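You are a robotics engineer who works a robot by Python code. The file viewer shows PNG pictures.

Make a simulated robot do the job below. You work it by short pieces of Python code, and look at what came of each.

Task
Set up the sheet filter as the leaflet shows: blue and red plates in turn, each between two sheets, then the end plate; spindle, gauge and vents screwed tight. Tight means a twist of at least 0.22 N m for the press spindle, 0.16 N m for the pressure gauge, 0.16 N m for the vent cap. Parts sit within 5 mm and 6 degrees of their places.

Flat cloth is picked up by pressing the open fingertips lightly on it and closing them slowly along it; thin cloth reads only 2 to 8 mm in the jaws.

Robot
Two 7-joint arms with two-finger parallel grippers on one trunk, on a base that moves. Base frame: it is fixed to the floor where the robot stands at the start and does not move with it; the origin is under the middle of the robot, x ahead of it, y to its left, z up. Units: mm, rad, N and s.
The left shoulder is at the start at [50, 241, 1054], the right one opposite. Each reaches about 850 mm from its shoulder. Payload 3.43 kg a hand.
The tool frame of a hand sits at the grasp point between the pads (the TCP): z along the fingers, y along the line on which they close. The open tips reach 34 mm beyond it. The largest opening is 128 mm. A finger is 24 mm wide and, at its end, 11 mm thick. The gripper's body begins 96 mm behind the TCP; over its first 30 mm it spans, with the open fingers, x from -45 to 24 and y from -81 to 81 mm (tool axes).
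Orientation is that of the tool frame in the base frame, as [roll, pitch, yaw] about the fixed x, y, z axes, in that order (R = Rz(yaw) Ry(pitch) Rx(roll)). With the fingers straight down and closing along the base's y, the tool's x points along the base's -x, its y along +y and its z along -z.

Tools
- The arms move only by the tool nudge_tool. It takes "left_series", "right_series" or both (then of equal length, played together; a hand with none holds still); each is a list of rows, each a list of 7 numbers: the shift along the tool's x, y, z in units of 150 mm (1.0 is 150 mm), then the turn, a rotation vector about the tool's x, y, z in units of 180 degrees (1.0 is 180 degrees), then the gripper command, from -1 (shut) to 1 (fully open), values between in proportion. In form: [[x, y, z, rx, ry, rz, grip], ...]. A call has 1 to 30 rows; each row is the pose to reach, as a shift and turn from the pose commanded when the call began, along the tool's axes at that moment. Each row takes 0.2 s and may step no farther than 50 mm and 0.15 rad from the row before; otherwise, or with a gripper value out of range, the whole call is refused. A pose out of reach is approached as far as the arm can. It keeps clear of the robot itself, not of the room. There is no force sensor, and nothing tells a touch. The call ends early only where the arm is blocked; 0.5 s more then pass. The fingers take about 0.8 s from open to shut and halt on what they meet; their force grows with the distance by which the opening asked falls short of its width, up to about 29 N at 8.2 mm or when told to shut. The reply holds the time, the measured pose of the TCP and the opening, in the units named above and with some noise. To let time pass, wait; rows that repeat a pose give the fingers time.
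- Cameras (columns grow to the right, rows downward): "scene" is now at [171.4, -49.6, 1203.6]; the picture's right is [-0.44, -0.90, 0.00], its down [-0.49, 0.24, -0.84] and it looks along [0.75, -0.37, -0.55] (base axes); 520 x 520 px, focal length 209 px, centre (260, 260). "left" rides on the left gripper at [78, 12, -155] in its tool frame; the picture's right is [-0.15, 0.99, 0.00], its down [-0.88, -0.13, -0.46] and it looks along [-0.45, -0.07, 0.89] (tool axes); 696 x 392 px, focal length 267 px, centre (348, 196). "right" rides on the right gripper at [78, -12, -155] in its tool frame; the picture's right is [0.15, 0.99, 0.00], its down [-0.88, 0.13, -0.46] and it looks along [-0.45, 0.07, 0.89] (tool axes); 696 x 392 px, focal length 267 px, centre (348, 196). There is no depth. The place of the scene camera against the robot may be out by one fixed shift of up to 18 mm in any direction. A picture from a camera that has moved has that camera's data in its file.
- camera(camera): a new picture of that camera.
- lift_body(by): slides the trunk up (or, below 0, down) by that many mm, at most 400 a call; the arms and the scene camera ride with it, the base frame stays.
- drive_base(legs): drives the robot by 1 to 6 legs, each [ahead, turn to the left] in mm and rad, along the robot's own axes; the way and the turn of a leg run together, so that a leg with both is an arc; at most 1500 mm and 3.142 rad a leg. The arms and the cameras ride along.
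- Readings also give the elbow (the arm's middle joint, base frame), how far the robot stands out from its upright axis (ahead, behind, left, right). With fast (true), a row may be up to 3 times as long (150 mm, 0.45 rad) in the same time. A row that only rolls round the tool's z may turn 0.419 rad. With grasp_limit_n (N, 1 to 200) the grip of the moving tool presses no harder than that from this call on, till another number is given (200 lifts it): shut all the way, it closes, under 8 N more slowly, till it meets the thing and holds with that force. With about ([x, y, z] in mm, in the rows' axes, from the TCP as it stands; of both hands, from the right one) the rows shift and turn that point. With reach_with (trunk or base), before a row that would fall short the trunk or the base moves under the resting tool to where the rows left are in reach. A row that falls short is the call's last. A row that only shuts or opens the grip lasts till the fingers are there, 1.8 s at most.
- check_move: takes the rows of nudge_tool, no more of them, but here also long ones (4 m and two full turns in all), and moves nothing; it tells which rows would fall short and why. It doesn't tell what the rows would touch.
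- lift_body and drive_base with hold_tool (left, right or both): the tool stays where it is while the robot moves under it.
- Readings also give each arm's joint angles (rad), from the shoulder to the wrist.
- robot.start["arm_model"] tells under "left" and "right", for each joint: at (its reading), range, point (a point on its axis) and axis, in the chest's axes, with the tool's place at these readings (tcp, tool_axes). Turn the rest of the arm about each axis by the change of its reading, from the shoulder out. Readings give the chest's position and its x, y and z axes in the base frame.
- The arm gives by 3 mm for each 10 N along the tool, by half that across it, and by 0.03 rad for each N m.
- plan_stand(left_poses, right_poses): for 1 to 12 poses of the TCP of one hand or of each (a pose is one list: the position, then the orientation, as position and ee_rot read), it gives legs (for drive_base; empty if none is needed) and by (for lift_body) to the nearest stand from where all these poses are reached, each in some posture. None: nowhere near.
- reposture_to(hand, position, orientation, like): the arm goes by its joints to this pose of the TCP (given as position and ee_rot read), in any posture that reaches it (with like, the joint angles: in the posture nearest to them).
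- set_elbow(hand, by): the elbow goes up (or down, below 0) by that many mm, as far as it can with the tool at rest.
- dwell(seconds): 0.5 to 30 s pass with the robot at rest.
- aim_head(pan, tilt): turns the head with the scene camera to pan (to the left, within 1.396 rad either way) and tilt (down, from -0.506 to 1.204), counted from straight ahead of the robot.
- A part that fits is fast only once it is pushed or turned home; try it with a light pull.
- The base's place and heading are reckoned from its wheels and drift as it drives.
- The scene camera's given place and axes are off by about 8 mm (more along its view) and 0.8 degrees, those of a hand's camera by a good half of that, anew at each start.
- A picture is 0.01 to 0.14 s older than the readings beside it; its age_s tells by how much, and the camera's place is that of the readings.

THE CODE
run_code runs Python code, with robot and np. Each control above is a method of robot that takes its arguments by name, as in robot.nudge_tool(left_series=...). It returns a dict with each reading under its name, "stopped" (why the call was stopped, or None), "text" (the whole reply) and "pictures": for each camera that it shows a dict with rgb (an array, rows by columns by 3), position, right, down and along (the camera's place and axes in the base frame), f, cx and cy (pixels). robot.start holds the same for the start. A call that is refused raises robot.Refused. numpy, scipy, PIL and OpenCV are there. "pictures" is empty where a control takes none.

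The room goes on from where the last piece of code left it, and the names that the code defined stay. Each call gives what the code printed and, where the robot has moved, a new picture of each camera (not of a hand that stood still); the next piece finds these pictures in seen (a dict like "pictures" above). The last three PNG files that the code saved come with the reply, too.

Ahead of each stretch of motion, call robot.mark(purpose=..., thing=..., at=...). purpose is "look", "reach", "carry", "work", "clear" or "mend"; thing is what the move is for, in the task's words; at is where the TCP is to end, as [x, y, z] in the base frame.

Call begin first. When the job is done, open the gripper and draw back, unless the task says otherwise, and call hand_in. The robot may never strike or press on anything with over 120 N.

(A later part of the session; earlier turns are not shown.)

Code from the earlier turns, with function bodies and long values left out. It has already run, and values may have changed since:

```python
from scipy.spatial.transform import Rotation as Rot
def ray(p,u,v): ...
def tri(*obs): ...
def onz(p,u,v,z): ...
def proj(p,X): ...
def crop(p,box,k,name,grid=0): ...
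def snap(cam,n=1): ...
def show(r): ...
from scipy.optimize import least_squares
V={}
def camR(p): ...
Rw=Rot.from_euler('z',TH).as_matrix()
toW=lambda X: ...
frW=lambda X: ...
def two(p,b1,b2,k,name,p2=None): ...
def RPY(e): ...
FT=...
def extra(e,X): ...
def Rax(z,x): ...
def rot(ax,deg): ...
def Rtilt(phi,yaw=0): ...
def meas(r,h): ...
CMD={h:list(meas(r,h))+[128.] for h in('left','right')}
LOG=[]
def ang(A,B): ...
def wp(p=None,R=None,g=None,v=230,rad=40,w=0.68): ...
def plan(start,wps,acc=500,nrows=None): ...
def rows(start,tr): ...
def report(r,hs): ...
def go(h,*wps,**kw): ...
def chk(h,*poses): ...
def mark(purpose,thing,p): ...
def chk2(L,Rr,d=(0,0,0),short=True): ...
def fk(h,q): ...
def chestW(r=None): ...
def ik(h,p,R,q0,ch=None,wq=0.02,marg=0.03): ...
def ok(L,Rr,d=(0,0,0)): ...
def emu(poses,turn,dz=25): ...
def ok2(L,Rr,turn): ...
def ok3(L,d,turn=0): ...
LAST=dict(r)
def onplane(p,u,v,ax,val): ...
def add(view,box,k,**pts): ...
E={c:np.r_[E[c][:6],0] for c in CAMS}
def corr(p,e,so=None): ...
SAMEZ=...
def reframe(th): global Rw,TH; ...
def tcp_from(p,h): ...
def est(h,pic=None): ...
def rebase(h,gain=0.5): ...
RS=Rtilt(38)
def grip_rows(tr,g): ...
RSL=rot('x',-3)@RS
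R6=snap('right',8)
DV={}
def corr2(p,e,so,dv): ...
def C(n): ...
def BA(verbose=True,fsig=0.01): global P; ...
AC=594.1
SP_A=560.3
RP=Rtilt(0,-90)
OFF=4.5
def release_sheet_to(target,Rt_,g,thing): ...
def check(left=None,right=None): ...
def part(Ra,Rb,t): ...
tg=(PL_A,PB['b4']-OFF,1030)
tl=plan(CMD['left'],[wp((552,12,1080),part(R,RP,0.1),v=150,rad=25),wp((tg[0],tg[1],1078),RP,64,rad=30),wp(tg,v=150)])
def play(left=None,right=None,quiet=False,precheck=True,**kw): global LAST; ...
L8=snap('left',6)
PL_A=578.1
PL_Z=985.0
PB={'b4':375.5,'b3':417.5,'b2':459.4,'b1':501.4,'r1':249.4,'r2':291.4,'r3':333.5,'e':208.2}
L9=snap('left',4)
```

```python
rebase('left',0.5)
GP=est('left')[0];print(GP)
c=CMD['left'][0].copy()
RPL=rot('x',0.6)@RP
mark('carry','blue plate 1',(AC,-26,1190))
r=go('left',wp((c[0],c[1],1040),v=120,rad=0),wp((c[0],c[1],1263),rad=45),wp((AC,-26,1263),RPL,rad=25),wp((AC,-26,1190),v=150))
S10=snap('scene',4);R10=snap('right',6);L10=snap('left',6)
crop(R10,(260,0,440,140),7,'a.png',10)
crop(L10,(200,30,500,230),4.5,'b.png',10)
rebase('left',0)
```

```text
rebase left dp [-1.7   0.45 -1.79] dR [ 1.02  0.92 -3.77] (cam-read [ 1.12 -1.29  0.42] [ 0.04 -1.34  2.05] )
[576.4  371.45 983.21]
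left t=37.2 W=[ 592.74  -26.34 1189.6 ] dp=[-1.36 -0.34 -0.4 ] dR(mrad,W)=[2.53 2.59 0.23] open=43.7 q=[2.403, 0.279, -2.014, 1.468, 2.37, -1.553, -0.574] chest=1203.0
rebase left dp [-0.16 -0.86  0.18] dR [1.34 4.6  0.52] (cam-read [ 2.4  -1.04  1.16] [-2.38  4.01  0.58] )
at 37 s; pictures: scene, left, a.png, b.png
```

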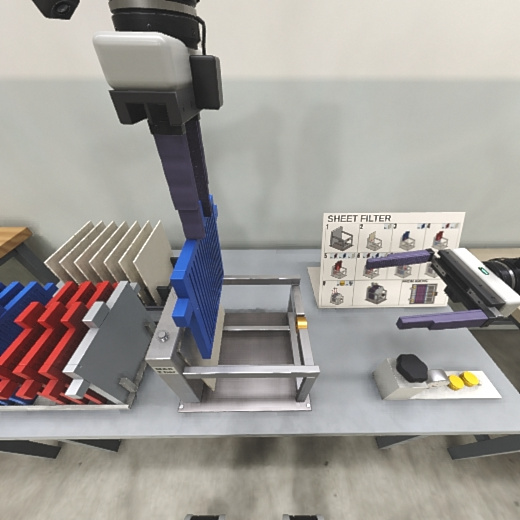

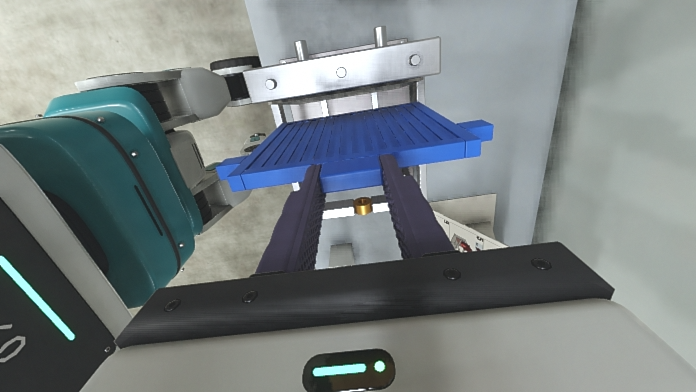

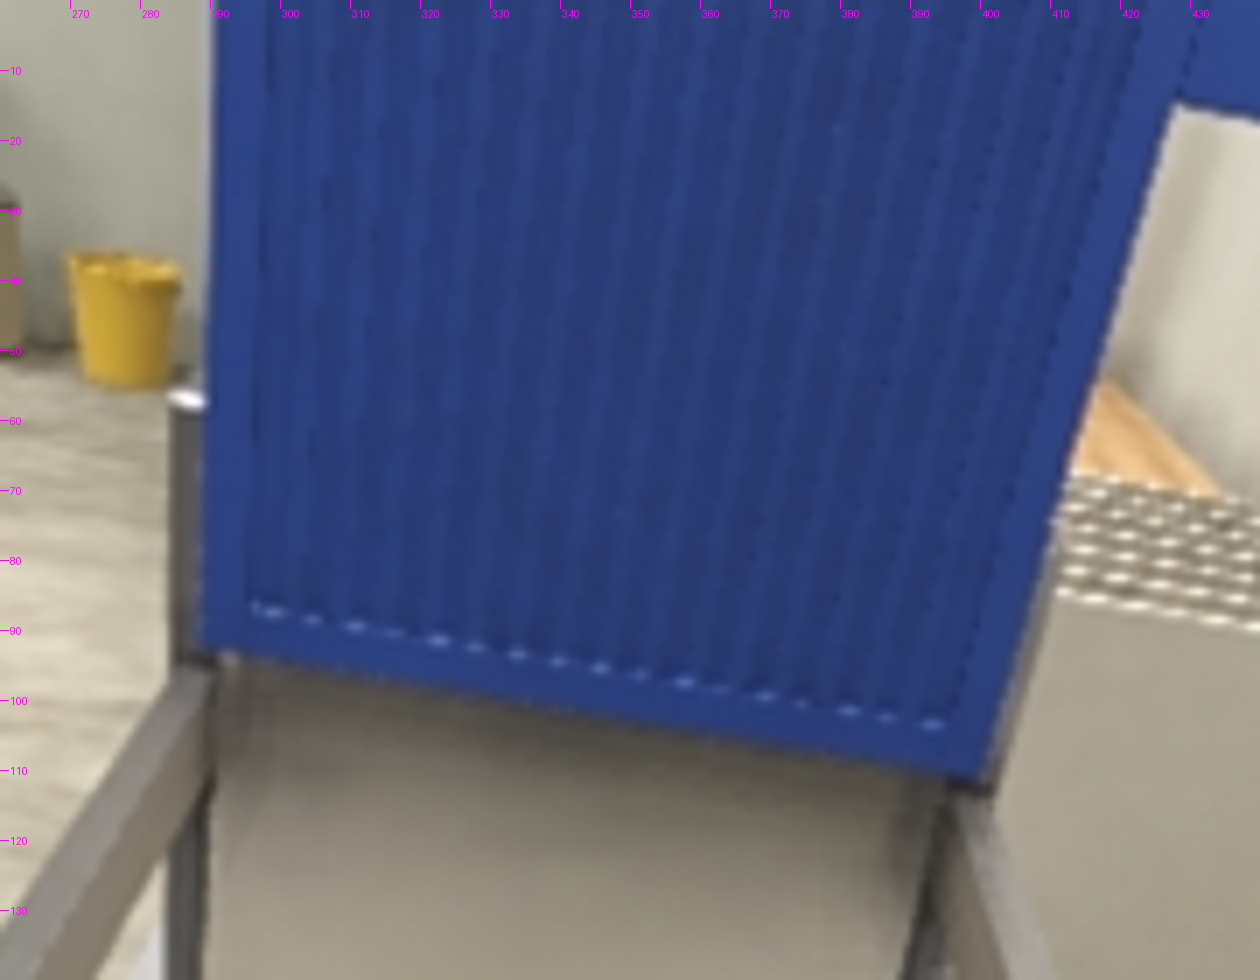

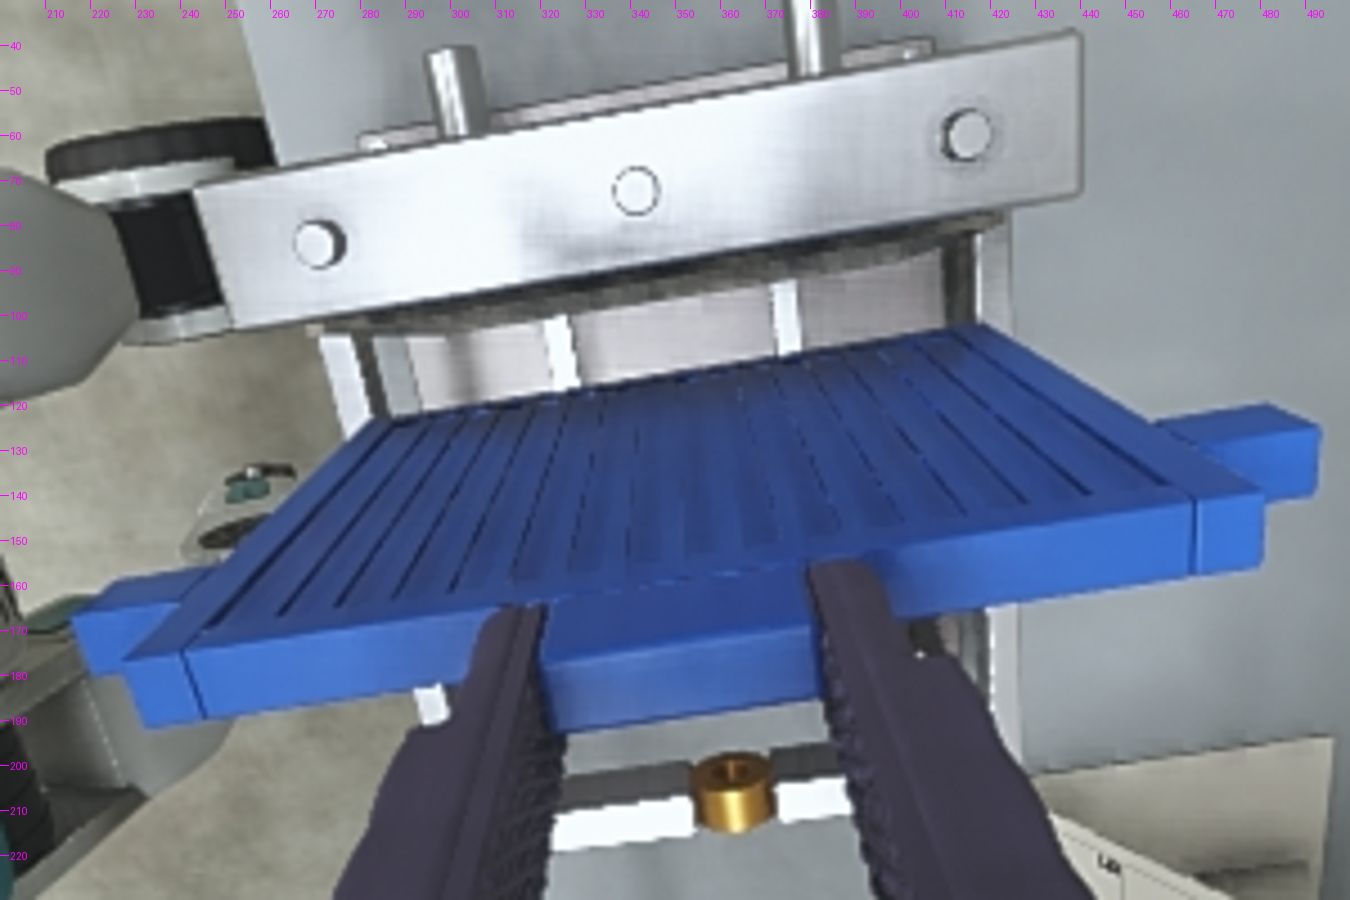

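```python
V['L10']=('left',L10)
add('L10',(200,30),4.5,s1=(315,245),s2=(637,191),s3=(969,134),hFL=(192,186),hFR=(234,331),hBL=(1081,29),hBR=(1083,194),boltBL=(913,52),nutL=(731,773))
BA(verbose=['s1','s2','s3','hF','hB','rail','nut'])
def Wcam(c):
    q=dict(c)
    for k in('position','right','down','along'): q[k]=Rw.T@np.array(c[k])
    return q
def cam_of(p,c): return Wcam(corr(p,E[c]))
CR=Wcam(C('R6'));CL=Wcam(C('L10'))
for uv in((198,648),(990,779),(1176,102)): print('R',onplane(CR,260+uv[0]/7,uv[1]/7,1,-28.3))
for uv in((374,418),(981,323)): print('L bottom',onplane(CL,200+uv[0]/4.5,30+uv[1]/4.5,2,954.5))
for uv in((122,659),(1263,492),(146,729),(1263,566)): print('L top',onplane(CL,200+uv[0]/4.5,30+uv[1]/4.5,2,1154.5))
for uv in((560,313),(782,280)): print('sheet foot',onplane(CL,200+uv[0]/4.5,30+uv[1]/4.5,2,788.4))
from scipy.ndimage import map_coordinates,gaussian_filter1d
def sample(c,rgb,X):
    uv=proj(c,X);return np.stack([map_coordinates(rgb[...,k].astype(float),[uv[...,1]-.5,uv[...,0]-.5],order=3,mode='nearest') for k in range(3)],-1)
def edge_a(c,rgb,b,z,a0,half=7,dz=5):
    aa=np.arange(a0-half,a0+half,0.1);zz=np.linspace(z-dz,z+dz,9)
    A_,Z_=np.meshgrid(aa,zz);pr=sample(c,rgb,np.stack([A_,np.full_like(A_,b),Z_],-1)).mean(0)
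    g=np.linalg.norm(gaussian_filter1d(pr,5,axis=0,order=1),axis=1);return aa[np.argmax(g)],g.max()*10
def edge_z(c,rgb,b,a,z0,half=7,da=8):
    zz=np.arange(z0-half,z0+half,0.1);aa=np.linspace(a-da,a+da,9)
    Z_,A_=np.meshgrid(zz,aa);pr=sample(c,rgb,np.stack([A_,np.full_like(A_,b),Z_],-1)).mean(0)
    g=np.linalg.norm(gaussian_filter1d(pr,5,axis=0,order=1),axis=1);return zz[np.argmax(g)],g.max()*10
def part_in_air(rgb,b,zb):
    out=[]
    for z in(zb+15,zb+75,zb+120):
        f=edge_a(CR,rgb,b,z,494);k=edge_a(CR,rgb,b,z,694);out.append((z,round(f[0],1),round(k[0],1),round((f[0]+k[0])/2,1)))
    print('z, front, back, centre',[tuple(float(x) for x in o) for o in out],'bottom z',[round(float(edge_z(CR,rgb,b,a,zb)[0]),1) for a in(520,594,670)])
    return out
part_in_air(R10['rgb'],-28.3,954.5);part_in_air(R6['rgb'],-7,956)
```

```text
scene [13.88  0.25 20.25] [ 0.42  0.03 -0.02] f% 0.66
right [-1.05 -0.17 14.2 ] [-0.71  0.35 -0.49] f% 0.17
left [-3.98  0.6  -5.66] [-0.15  0.19  0.2 ] f% 0.18
cost 155.5640572597236 764
hFL         [ 477.4   60.9 1000. ] 8 {}
hFR         [ 477.5   23.6 1000. ] 9 {'R2': 1.0}
hBL         [ 709.3   61.7 1000. ] 7 {}
hBR         [ 709.8   23.5 1000.1] 8 {}
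s1          [ 508.5   42.4 1012.4] 8 {}
s2          [ 593.5   42.3 1012.4] 7 {}
s3          [ 678.    42.5 1012.4] 7 {}
railF_R_f   [ 480.  -211.3  933.7] 6 {}
railF_R_b   [ 490.6 -211.4  933.7] 5 {}
railF_L_b   [490.2  21.8 933.7] 6 {}
railF_L_f   [479.7  21.6 933.6] 6 {}
railB_L_f   [697.6  22.2 933.6] 5 {}
railB_R_f   [ 697.  -211.4  933.6] 4 {'R6': 1.0}
railB_R_b   [ 706.3 -213.   933.7] 2 {}
nutL        [ 594.3 -193.3  888.7] 4 {}
R [495.68 -28.3  955.6 ]
R [695.45 -28.3  955.52]
R [ 694.27  -28.3  1099.49]
L bottom [497.  -12.6 954.5]
L bottom [692.38 -12.48 954.5 ]
L top [ 496.2   -14.32 1154.5 ]
L top [ 692.82  -13.77 1154.5 ]
L top [ 495.72  -28.1  1154.5 ]
L top [ 693.7   -26.72 1154.5 ]
sheet foot [545.42  -7.26 788.4 ]
sheet foot [644.02  -8.33 788.4 ]
z, front, back, centre [(969.5, 488.2, 698.4, 593.3), (1029.5, 496.1, 693.4, 594.8), (1074.5, 496.0, 693.9, 595.0)] bottom z [955.8, 955.4, 955.3]
z, front, back, centre [(971.0, 495.3, 695.6, 595.5), (1031.0, 495.8, 695.0, 595.4), (1076.0, 496.0, 693.8, 594.9)] bottom z [955.8, 955.9, 956.1]
at 37 s; pictures: none, as the robot has not moved
```

```python
rebase('left',0.5)
PP_A=592.9
mark('carry','blue plate 1',(PP_A,9,1024.4))
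r=go('left',wp((PP_A,-26.4,1175),v=80,rad=8),wp((PP_A,-26.4,1045),v=170,rad=0),wp((PP_A,-26.4,1026.0),v=70,rad=5),wp((PP_A,7,1026.0),v=45,rad=1),wp((PP_A,9.0,1024.4),v=15))
S11=snap('scene',6);R11=snap('right',6);L11=snap('left',6)
crop(S11,(140,230,260,400),6,'a.png',10)
crop(L11,(180,60,520,230),4,'b.png',10)
crop(R11,(250,20,450,220),5,'c.png',10)
rebase('left',0)
```

```text
rebase left dp [-0.16 -0.86  0.18] dR [1.34 4.6  0.52] (cam-read [ 2.4  -1.04  1.16] [-2.38  4.01  0.58] )
left t=39.8 W=[ 593.18    6.2  1024.3 ] dp=[ 0.28 -2.8  -0.1 ] dR(mrad,W)=[-11.14  -1.68  -5.04] open=43.7 q=[2.225, 0.382, -2.204, 1.791, 2.136, -1.155, -0.478] chest=1203.3
rebase left dp [ 0.43 -2.93  0.45] dR [-12.33  -0.96  -4.39] (cam-read [ 0.29 -0.25  1.11] [-2.37  1.46  1.29] )
at 40 s; pictures: scene, left, a.png, b.png, c.png
```

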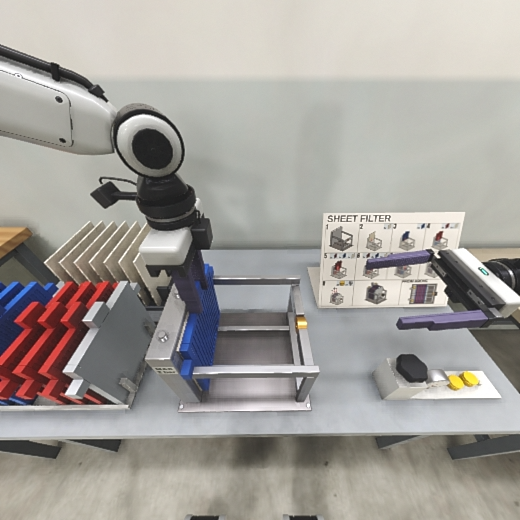

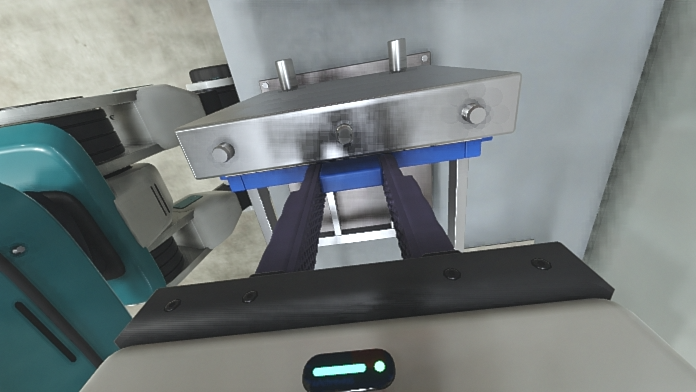

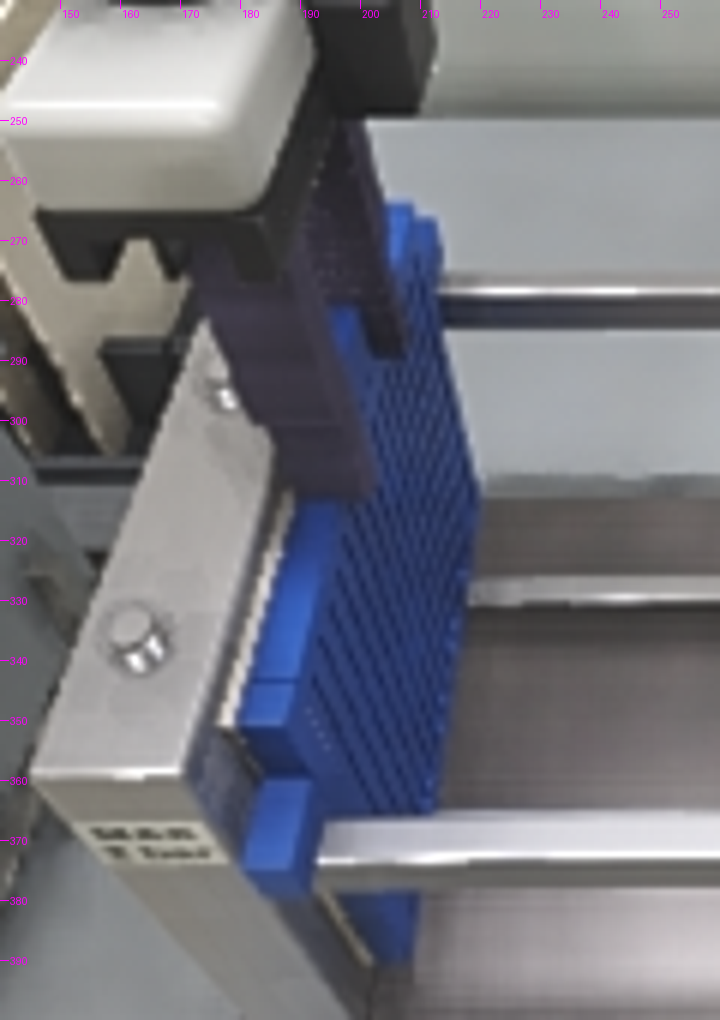

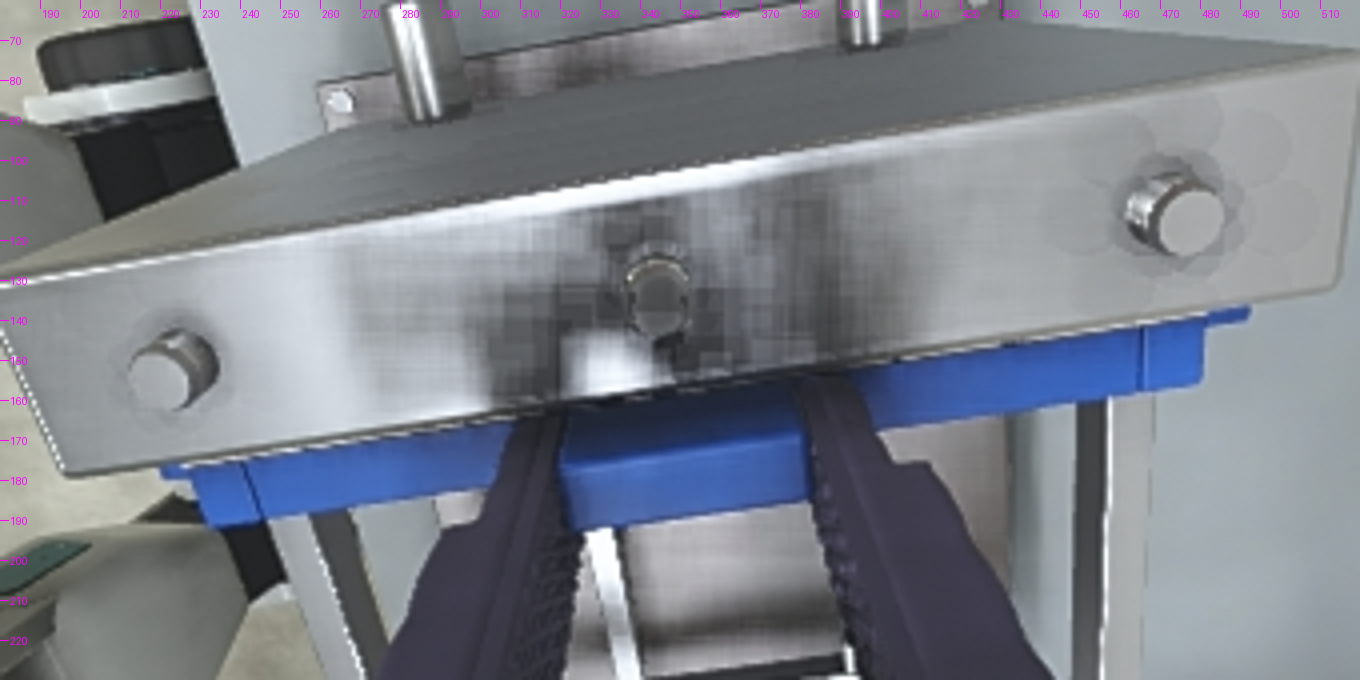

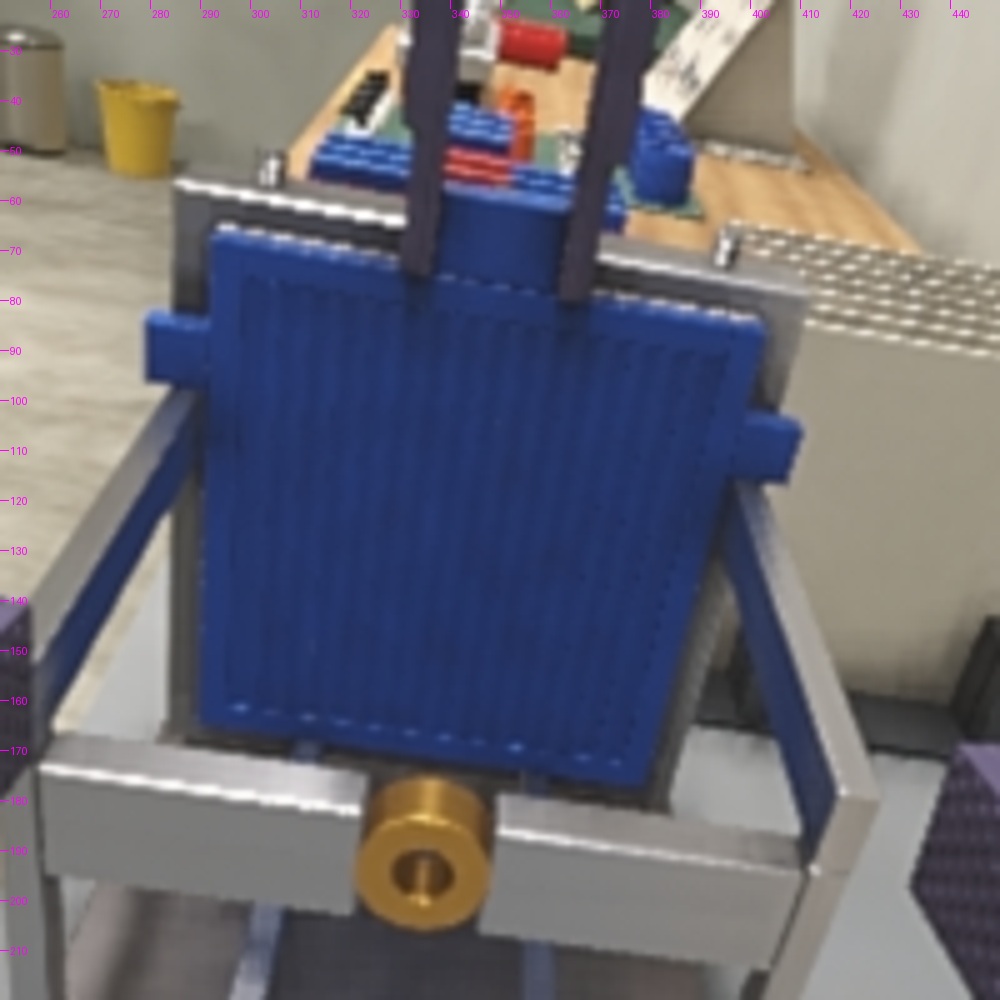

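```python
V['L11']=('left',L11)
add('L11',(180,60),4,s1=(158,384),s2=(657,310),s3=(1193,221),hFR=(62,478),hBR=(1337,287),boltFL=(341,100))
BA(verbose=['s1','s2','s3','hF','hB'])
CL=Wcam(C('L11'));CR=Wcam(C('R6'))
for z in(988.5,990):
  for uv in((207,529),(1203,383)): print(z,onplane(CL,180+uv[0]/4,60+uv[1]/4,2,z))
for uv in((568,531),(811,497),(561,462),(803,429)): print('tab',onplane(CL,180+uv[0]/4,60+uv[1]/4,2,1016.3))
print([float(round(edge_z(CR,R11['rgb'],5.5,a,789)[0],1)) for a in(510,594,680)])
for z in(820,880,975): print(edge_a(CR,R11['rgb'],5.5,z,494),edge_a(CR,R11['rgb'],5.5,z,694))
```

```text
scene [13.75  0.26 20.09] [ 0.44  0.04 -0.02] f% 0.71
right [-0.88 -0.17 13.75] [-0.72  0.33 -0.5 ] f% 0.24
left [-4.02  0.48 -5.32] [-0.17  0.19  0.21] f% 0.13
cost 163.078323072241 782
hFL         [ 477.4   60.8 1000.2] 8 {}
hFR         [ 477.4   23.7 1000.2] 10 {'R2': 1.1}
hBL         [ 709.3   61.6 1000.2] 7 {}
hBR         [ 709.6   23.6 1000.2] 9 {}
s1          [ 508.5   42.2 1012.8] 9 {}
s2          [ 593.3   42.  1012.8] 8 {}
s3          [ 678.2   42.4 1012.8] 8 {}
988.5 [493.66   4.58 988.5 ]
988.5 [693.09   4.87 988.5 ]
990 [494.49   5.21 990.  ]
990 [692.39   5.5  990.  ]
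tab [ 571.56    5.96 1016.3 ]
tab [ 614.46    5.88 1016.3 ]
tab [ 572.99   19.05 1016.3 ]
tab [ 614.33   18.63 1016.3 ]
[789.7, 783.2, 790.1]
(np.float64(495.700000000002), np.float64(9.42617833074461)) (np.float64(699.9000000000029), np.float64(9.094864012249321))
(np.float64(495.3000000000019), np.float64(9.45758699206513)) (np.float64(694.2000000000016), np.float64(8.826751648497828))
(np.float64(494.8000000000018), np.float64(17.15419318506078)) (np.float64(699.0000000000027), np.float64(12.284757778446693))
at 40 s; pictures: none, as the robot has not moved
```

```python
SHB=[176.3,214.4,252.2,290.0,327.9,365.8,403.7,441.7];SH_A=811.0;SH_Z=956.6
F=lambda k:23.3-18.0*k
def release_plate():
    p,R,_=CMD['left'];q=p+[0,-2.3,0]
    mark('clear','plate',q+[0,0,50])
    play(left=[(q,RP,58),(q,RP,58),(q,RP,58)][:2],quiet=True,precheck=False)
def fetch_sheet(i,clear=True):
    p,R,_=CMD['left'];q=p+[0,-2.3,0];b=SHB[i]
    mark('clear','plate',q+[0,0,50])
    play(left=[(q,RP,58)]*3,quiet=True,precheck=False)
    assert LAST['left_opening']>50,LAST['left_opening']
    mark('reach',f'sheet {i+1}',(SH_A,b,SH_Z))
    tl=plan(CMD['left'],[wp((q[0],q[1],1082),v=170,rad=22),wp((SH_A,b,1035),RS,26,rad=30),wp((SH_A,b,985),v=150,rad=0),wp((SH_A,b,SH_Z),v=100)])
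    r=play(left=grip_rows(tl,0))
    assert 2.0<r['left_opening']<4.5,r['left_opening']
    return est('left')
def carry_sheet(i):
    p=CMD['left'][0];bt=F(i)-19
    mark('carry',f'sheet {i+1}',(SP_A,bt,1165))
    go('left',wp((p[0],p[1],1070),v=200,rad=40),wp((785,p[1]-25,1243),rad=60),wp((SP_A,bt,1243),RSL,rad=25),wp((SP_A,bt,1165),v=150))
    pr=snap('right',4);e=est('left');print('est',e[0],1000*Rot.from_matrix(e[1]@RSL.T).as_rotvec())
    return pr,e,part_in_air(pr['rgb'],e[0][1]-10.5,e[0][2]-210)
g=fetch_sheet(1);print(g[0])
pr,e,o=carry_sheet(1)
crop(pr,(260,0,440,140),6,'a.png',10)
```

```text
left t=46.1 W=[811.   213.61 955.  ] dp=[-0.   -0.79 -1.6 ] dR(mrad,W)=[3.63 5.22 2.23] open=2.8 q=[1.813, 0.831, -2.128, 1.541, 1.178, -0.737, 0.981] chest=1202.4
[811.28 213.49 955.39]
left t=50.8 W=[ 556.71  -13.82 1164.2 ] dp=[-3.59 -0.12 -0.8 ] dR(mrad,W)=[ 0.71 -1.82 -2.96] open=2.8 q=[2.466, 0.536, -1.827, 2.269, 1.632, -1.304, 1.74] chest=1202.1
est [ 557.43  -13.56 1164.77] [ 0.71 -2.93 -1.29]
z, front, back, centre [(969.7658064188947, 493.5, 693.4, 593.5), (1029.7658064188947, 493.5, 693.5, 593.5), (1074.7658064188947, 493.2, 690.8, 592.0)] bottom z [957.1, 957.7, 958.1]
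at 51 s; pictures: scene, left, a.png
```

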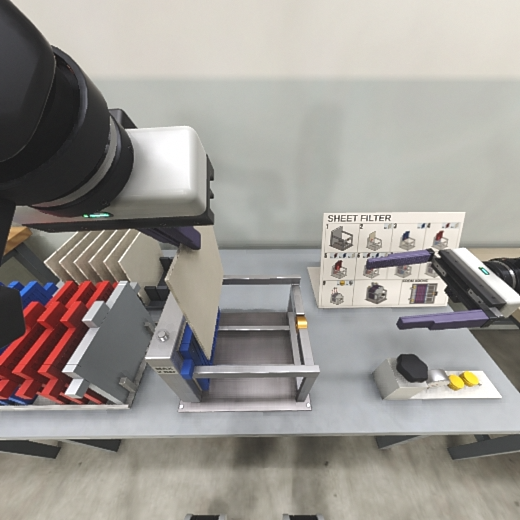

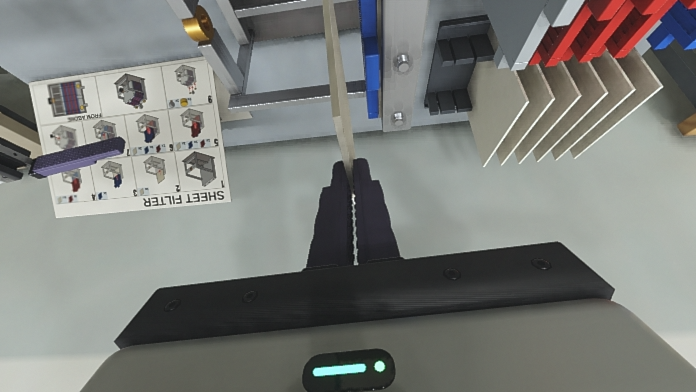

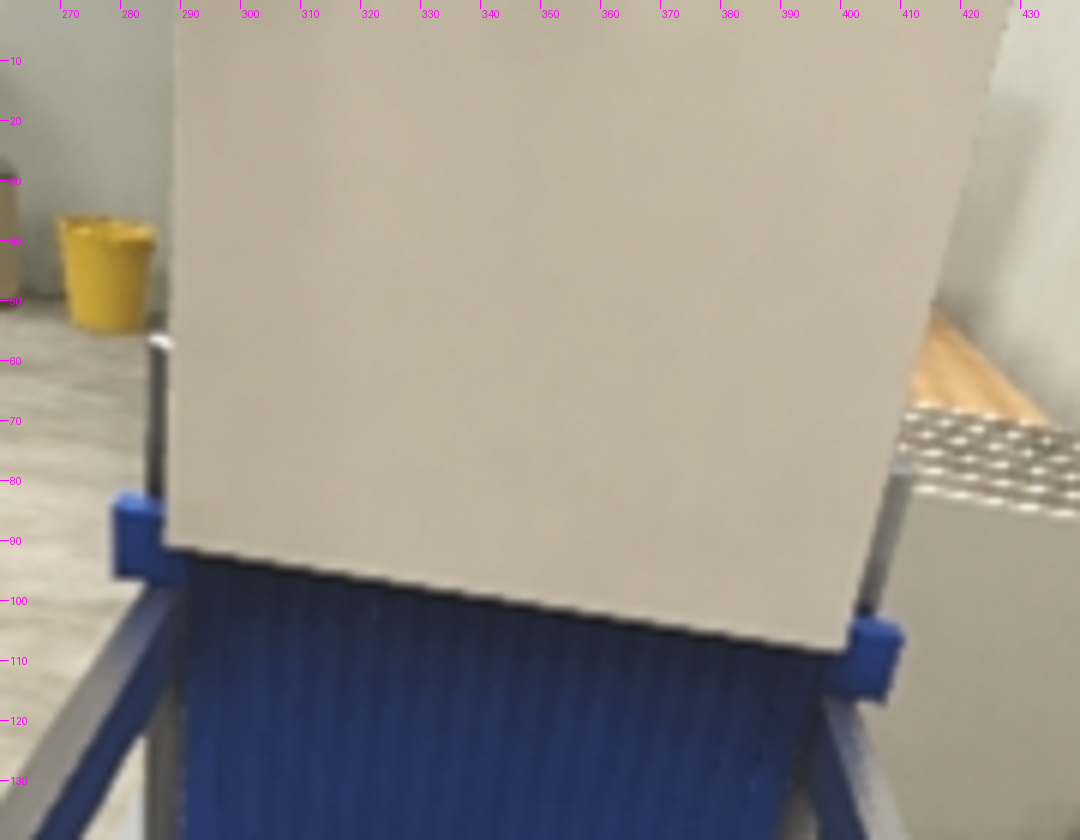

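```python
PL_Z=986.0;PL_A=578.6
def measure_air(pr,b,zb):
    rgb=pr['rgb'];cs=[]
    for z in(zb+12,zb+40,zb+70):
        f=edge_a(CR,rgb,b,z,494,half=6)[0];k=edge_a(CR,rgb,b,z,694,half=6)[0]
        cs.append((round(z),round(float(f),1),round(float(k),1)))
    good=[(f+k)/2 for z,f,k in cs if abs(k-f-199.5)<2.0]
    bz=[float(edge_z(CR,rgb,b,a,zb)[0]) for a in(520,594,670)]
    print('edges',cs,'bottom',np.round(bz,1))
    assert good and np.ptp(bz)<3
    return float(np.mean(good)),float(np.median(bz))
def place_sheet(i,ca,bz):
    p=CMD['left'][0];a=p[0]+(593.9-ca);b=p[1];z=p[2]-(bz-789.4)
    assert abs(593.9-ca)<4 and 992<z<1004,(ca,z)
    mark('carry',f'sheet {i+1}',(a,b,z))
    go('left',wp((a,b,1150),RSL,v=90,rad=10),wp((a,b,z+18),v=180,rad=0),wp((a,b,z),v=55))
def fetch_plate(key,name,off=OFF):
    p,R,_=CMD['left'];b=PB[key]-off
    mark('clear','sheet',p+[0,0,60])
    play(left=[(p,R,9.5)],quiet=True)
    assert LAST['left_opening']>7
    mark('reach',name,(PL_A,b,PL_Z))
    tl=plan(CMD['left'],[wp(p+[-3,0,34],v=90,rad=10),wp((p[0]+3,p[1],1084),part(R,RP,0.04),v=170,rad=22),wp((PL_A,b,1070),RP,62,rad=30),wp((PL_A,b,1012),v=150,rad=0),wp((PL_A,b,PL_Z),v=90)])
    r=play(left=grip_rows(tl,0))
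    assert 42<r['left_opening']<46,r['left_opening']
    e=est('left');print('grip',e[0],1000*Rot.from_matrix(e[1]@RP.T).as_rotvec());return e
def carry_plate(i,name,thick=14):
    c=CMD['left'][0].copy();bt=F(i)-49-(thick-14)/2
    mark('carry',name,(PP_A,bt,1190))
    go('left',wp((c[0],c[1],1040),v=130,rad=0),wp((c[0],c[1],1264),rad=40),wp((PP_A,bt,1264),RPL,rad=22),wp((PP_A,bt,1190),v=150))
    pr=snap('right',4);e=est('left');print('est',e[0],1000*Rot.from_matrix(e[1]@RPL.T).as_rotvec())
    return pr,e
ca,bz=measure_air(pr,e[0][1]-10.5,e[0][2]-208);print(ca,bz)
place_sheet(1,ca,bz)
g=fetch_plate('r1','red plate 1')
S_=snap('scene',4);crop(S_,(140,230,300,400),5,'b.png',10)
pr,e=carry_plate(1,'red plate 1')
ca,bz=measure_air(pr,e[0][1]-2,e[0][2]-236);print(ca,bz)
L_=snap('left',4);crop(L_,(200,30,500,230),4,'a.png',10)
```

```text
edges [(969, 493.5, 693.4), (997, 493.3, 692.8), (1027, 493.5, 693.4)] bottom [957.1 957.7 958.1]
593.3166666666667 957.6658064188965
left t=52.9 W=[558.56 -12.61 996.1 ] dp=[-2.32  1.09 -0.63] dR(mrad,W)=[ 0.71 -1.82 -2.96] open=2.8 q=[2.119, 0.365, -2.124, 2.412, 1.012, -1.248, 2.204] chest=1202.1
left t=59.0 W=[578.47 245.2  983.8 ] dp=[-0.13  0.3  -2.2 ] dR(mrad,W)=[ 3.    0.59 -0.8 ] open=43.7 q=[2.119, 1.14, -2.176, 1.923, 1.744, -1.407, -0.864] chest=1201.8
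grip [578.59 244.82 984.79] [ 2.55  1.79 -1.14]
left t=62.9 W=[ 592.93  -45.17 1187.8 ] dp=[ 0.03 -1.47 -2.2 ] dR(mrad,W)=[ 2.53  4.59 -2.74] open=43.7 q=[2.327, 0.258, -1.901, 1.438, 2.295, -1.602, -0.504] chest=1201.0
est [ 593.42  -45.74 1188.45] [ 1.48  3.93 -0.72]
edges [(964, 495.5, 694.0), (992, 492.3, 693.7), (1022, 496.9, 693.2)] bottom [952.1 951.8 951.7]
593.875 951.7508621576234
at 63 s; pictures: scene, left, b.png, a.png
```

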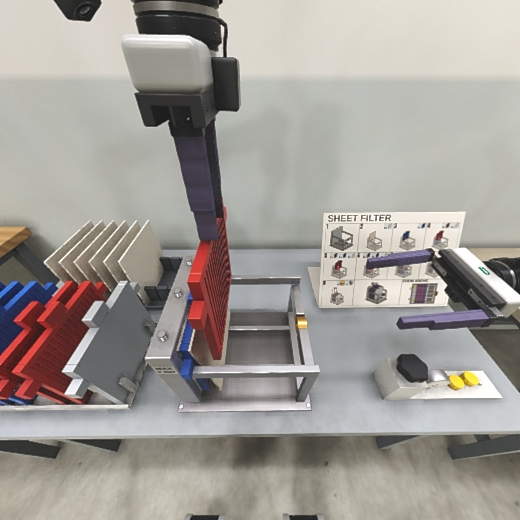

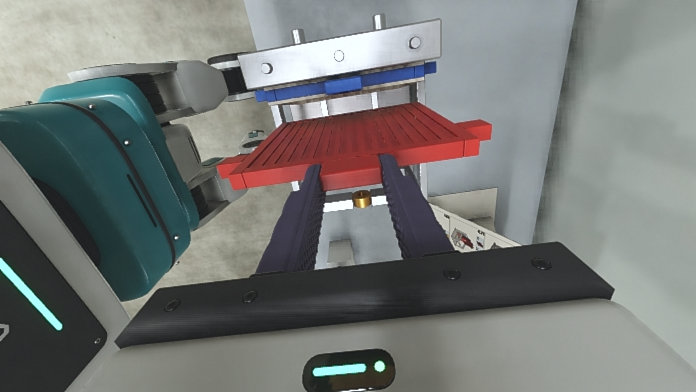

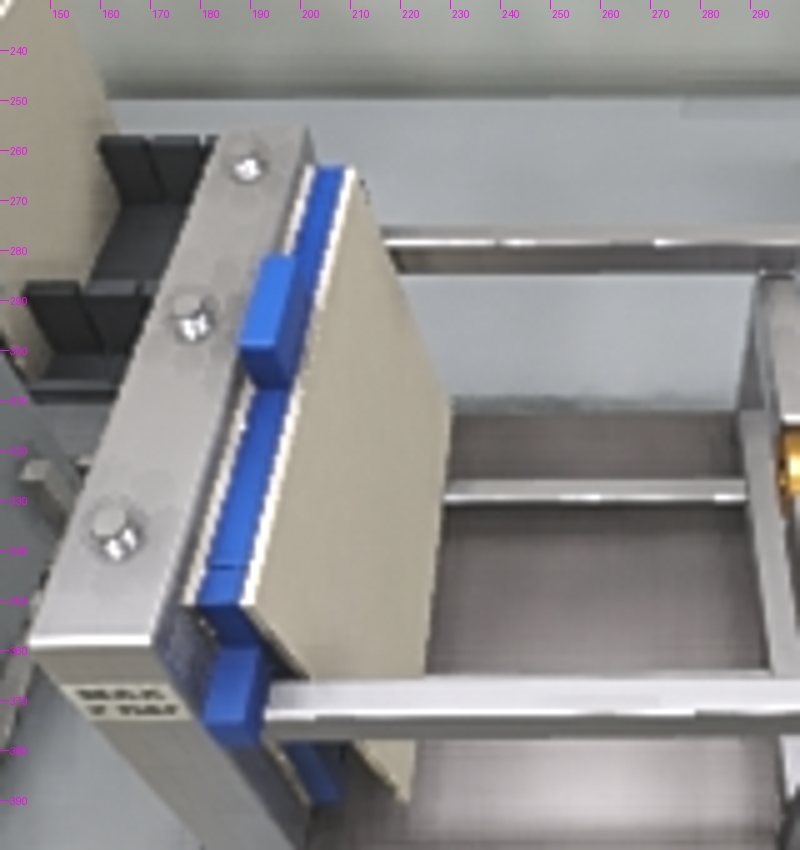

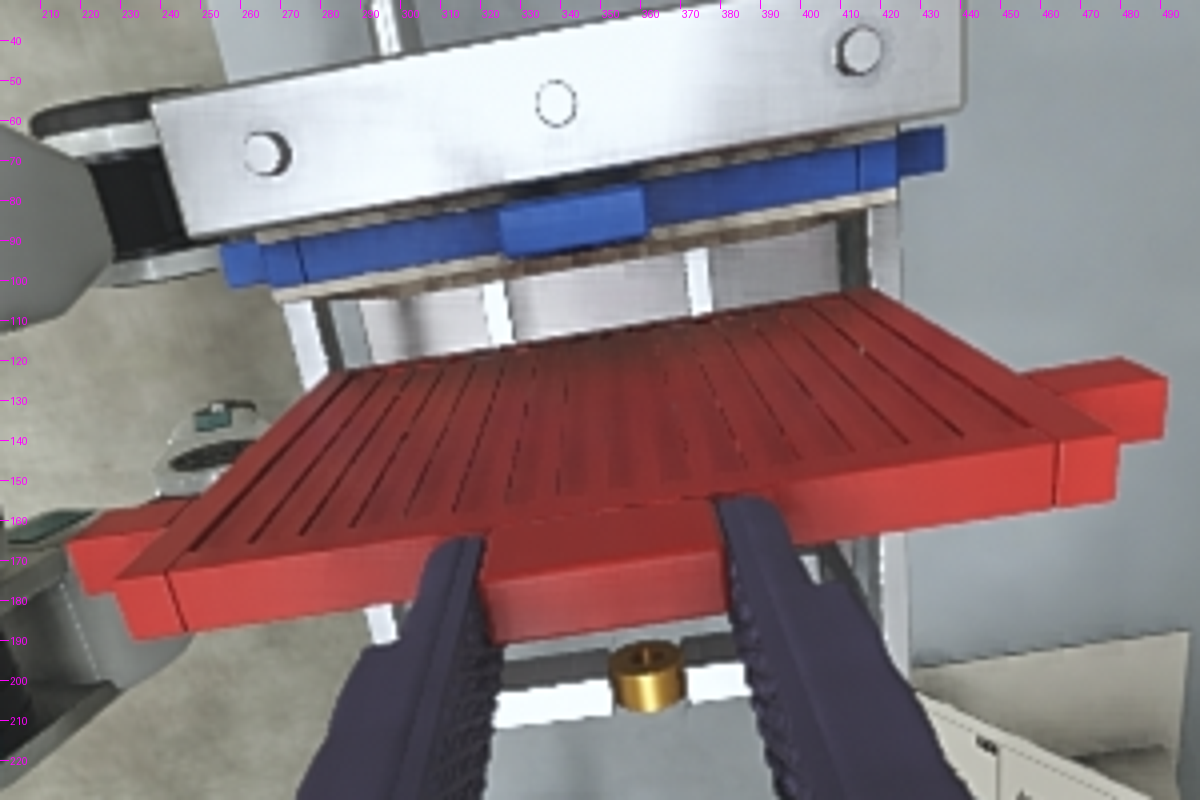

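```python
def fit_left(pic,obs):
    # refine one left picture's pose on known points
    c0_=cam_of(pic,'left');Xs=np.array([toW(P[k]) for k in obs]);uv=np.array(list(obs.values()))
    def mk(x):
        q=dict(c0_);R=Rot.from_rotvec(x[3:]).as_matrix()@np.array([c0_['right'],c0_['down'],c0_['along']]).T;q['right'],q['down'],q['along']=R.T;q['position']=c0_['position']+x[:3];return q
    so=least_squares(lambda x:np.r_[(proj(mk(x),Xs)-uv).ravel()/0.3,x/np.r_[[.8]*3,[.002]*3]],np.zeros(6),x_scale='jac');return mk(so.x)
cv=lambda x,y:(200+x/4,30+y/4)
CL=fit_left(L_,dict(s1=cv(262,154),s2=cv(556,104),s3=cv(862,49),hFR=cv(190,239),hBR=cv(964,106),hFL=cv(151,102)))
for n,uv in dict(FL=(258,243),FR=(268,287),BL=(897,140),BR=(899,186),shF=(273,302),shB=(897,200)).items(): print(n,onplane(CL,*cv(*uv),2,989.6))
def place_plate(i,name,ca,bz,thick=14,extra=0):
    p=CMD['left'][0];a=p[0]+(593.9-ca);b=p[1];z=p[2]-(bz-789.6);bf=F(i)-14.3-(thick-14)/2+extra
    assert abs(593.9-ca)<4 and 1020<z<1031,(ca,z)
    mark('carry',name,(a,bf,z))
    go('left',wp((a,b,1175),v=90,rad=8),wp((a,b,z+20),v=180,rad=0),wp((a,b,z+1.7),v=70,rad=5),wp((a,bf-2,z+1.7),v=45,rad=1),wp((a,bf,z),v=15))
    e=est('left');print('pressed: b-F',round(e[0][1]-F(i),1),'dp',e[0]-CMD['left'][0],1000*Rot.from_matrix(e[1]@RPL.T).as_rotvec())
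place_plate(1,'red plate 1',ca,bz)
S_=snap('scene',4);crop(S_,(140,230,300,400),5,'b.png',10)
L_=snap('left',4);crop(L_,(170,60,530,230),3.5,'a.png',10)
```

```text
FL [493.78  18.66 989.6 ]
FR [493.14   5.47 989.6 ]
BL [692.87  17.41 989.6 ]
BR [693.14   4.53 989.6 ]
shF [493.42   0.79 989.6 ]
shB [692.42   0.64 989.6 ]
left t=65.6 W=[ 593.29  -11.65 1028.3 ] dp=[ 0.37 -2.65  0.45] dR(mrad,W)=[-8.47  1.6  -1.79] open=43.7 q=[2.126, 0.386, -2.065, 1.759, 2.051, -1.25, -0.4] chest=1203.6
pressed: b-F -17.6 dp [ 0.22 -3.28  0.46] [-10.03   2.09  -0.31]
at 66 s; pictures: scene, left, b.png, a.png
```

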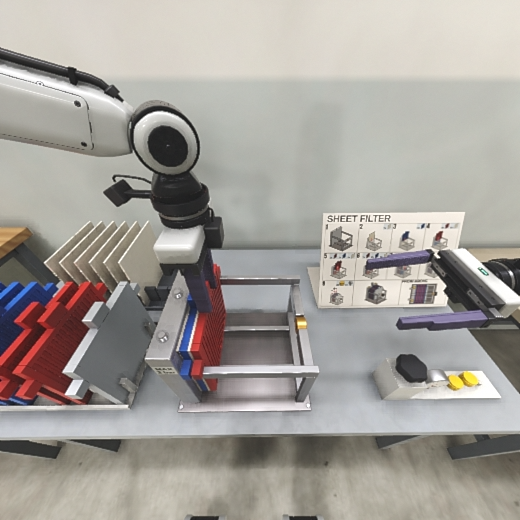

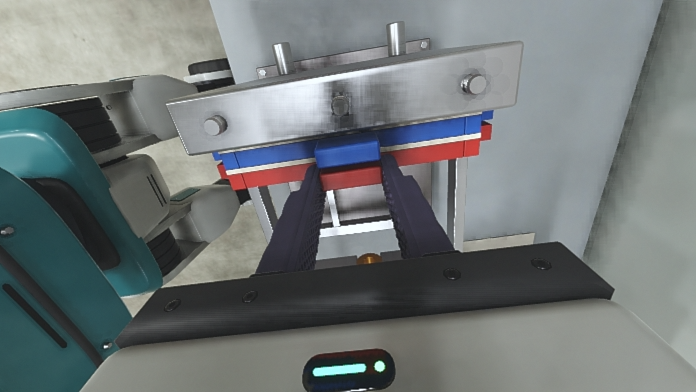

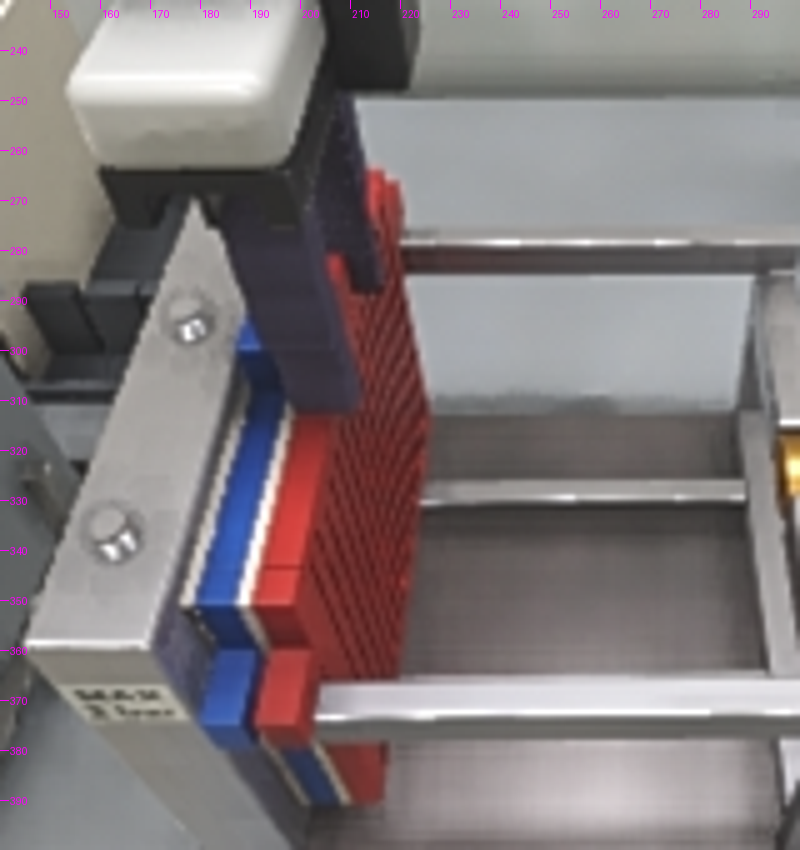

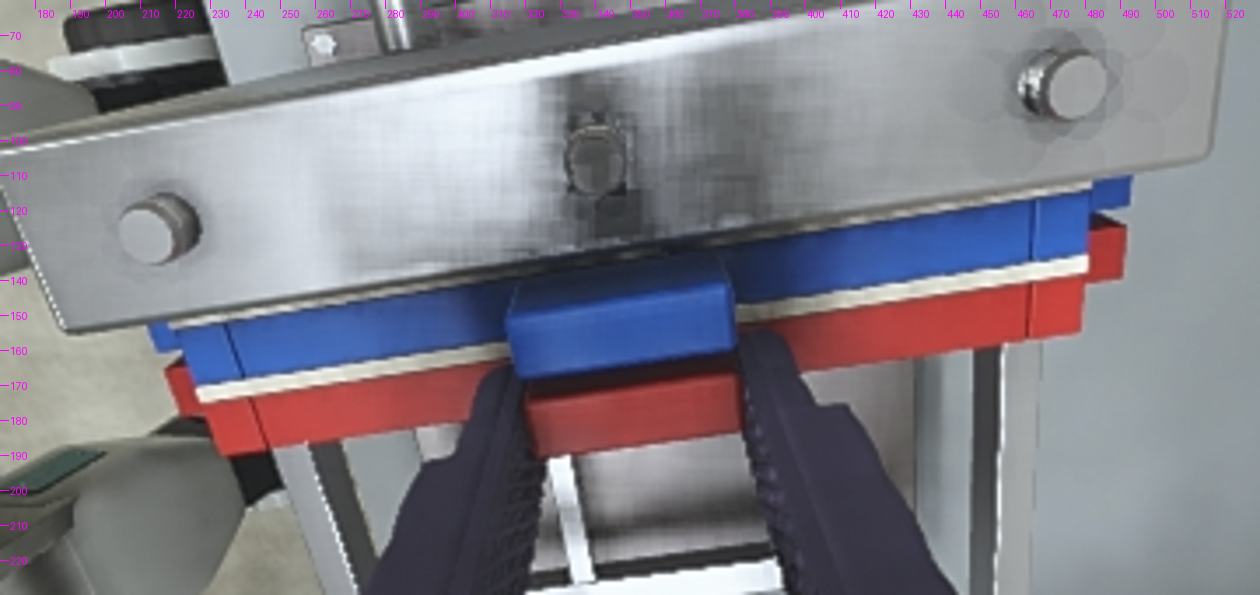

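```python
def sheet_part(i):
    g=fetch_sheet(i);print('grip',g[0])
    p=CMD['left'][0];bt=F(i)-19
    mark('carry',f'sheet {i+1}',(SP_A+0.7,bt,1165))
    go('left',wp((p[0],p[1],1070),v=200,rad=40),wp((785,p[1]-25,1243),rad=60),wp((SP_A+0.7,bt,1243),RSL,rad=25),wp((SP_A+0.7,bt,1165),v=150))
    sheet_down(i)
def sheet_down(i):
    pr=snap('right',4);e=est('left');print('est',e[0],1000*Rot.from_matrix(e[1]@RSL.T).as_rotvec())
    ca,bz=measure_air(pr,e[0][1]-10.5,e[0][2]-208);print(ca,bz)
    place_sheet(i,ca,bz)
def plate_part(i,key,name):
    g=fetch_plate(key,name)
    S_=snap('scene',4);crop(S_,(140,230,330,410),4,'c.png',10)
    pr,e=carry_plate(i,name)
    ca,bz=measure_air(pr,e[0][1]-2,e[0][2]-236);print(ca,bz)
    place_plate(i,name,ca,bz)
    pics()
def pics():
    S_=snap('scene',4);crop(S_,(140,230,330,410),4,'b.png',10)
    L_=snap('left',4);crop(L_,(170,0,530,230),3,'a.png',10);return L_
sheet_part(2);plate_part(2,'b3','blue plate 2')
```

```text
left t=71.6 W=[810.41 251.26 956.2 ] dp=[-0.59 -0.94 -0.4 ] dR(mrad,W)=[ 4.4  -0.78 -0.15] open=3.0 q=[1.827, 0.897, -2.152, 1.511, 1.243, -0.689, 0.857] chest=1202.3
grip [809.99 250.92 956.21]
left t=76.5 W=[ 561.14  -30.84 1165.7 ] dp=[0.14 0.86 0.7 ] dR(mrad,W)=[ 0.68 -0.82  0.04] open=3.0 q=[2.47, 0.466, -1.831, 2.225, 1.639, -1.288, 1.763] chest=1202.0
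est [ 561.42  -31.   1165.72] [-1.15 -1.97  0.88]
edges [(970, 495.6, 696.4), (998, 495.9, 695.0), (1028, 496.2, 695.0)] bottom [955.6 955.8 956.1]
595.6833333333334 955.8229017759326
left t=78.6 W=[557.55 -31.96 998.5 ] dp=[-1.67 -0.26 -0.08] dR(mrad,W)=[-0.86 -1.88 -0.19] open=3.0 q=[2.15, 0.274, -2.126, 2.372, 1.054, -1.216, 2.25] chest=1202.3
left t=84.9 W=[579.99 413.4  984.  ] dp=[ 1.39  0.4  -2.  ] dR(mrad,W)=[-2.99  1.6  -6.8 ] open=43.6 q=[2.087, 1.384, -2.112, 1.587, 1.667, -1.539, -1.393] chest=1202.2
grip [580.29 413.47 985.12] [-4.73  1.95 -4.42]
left t=89.6 W=[ 593.71  -63.22 1187.9 ] dp=[ 0.81 -1.52 -2.1 ] dR(mrad,W)=[-4.47 -0.58 -3.8 ] open=43.6 q=[2.424, 0.171, -2.049, 1.405, 2.438, -1.513, -0.574] chest=1202.3
est [ 593.95  -62.96 1188.64] [-4.72 -0.31 -2.33]
edges [(965, 496.7, 694.4), (993, 496.5, 693.7), (1023, 497.0, 693.7)] bottom [952.5 952.6 952.8]
595.55 952.636875051475
left t=92.1 W=[ 590.24  -28.24 1026.7 ] dp=[-1.01 -1.24 -0.26] dR(mrad,W)=[-12.47   0.62  -4.79] open=43.6 q=[2.218, 0.281, -2.18, 1.738, 2.176, -1.143, -0.44] chest=1202.1
pressed: b-F -16.5 dp [-0.76 -2.18  0.23] [-13.99   0.34  -3.85]
at 92 s; pictures: scene, left, c.png, b.png, a.png
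```

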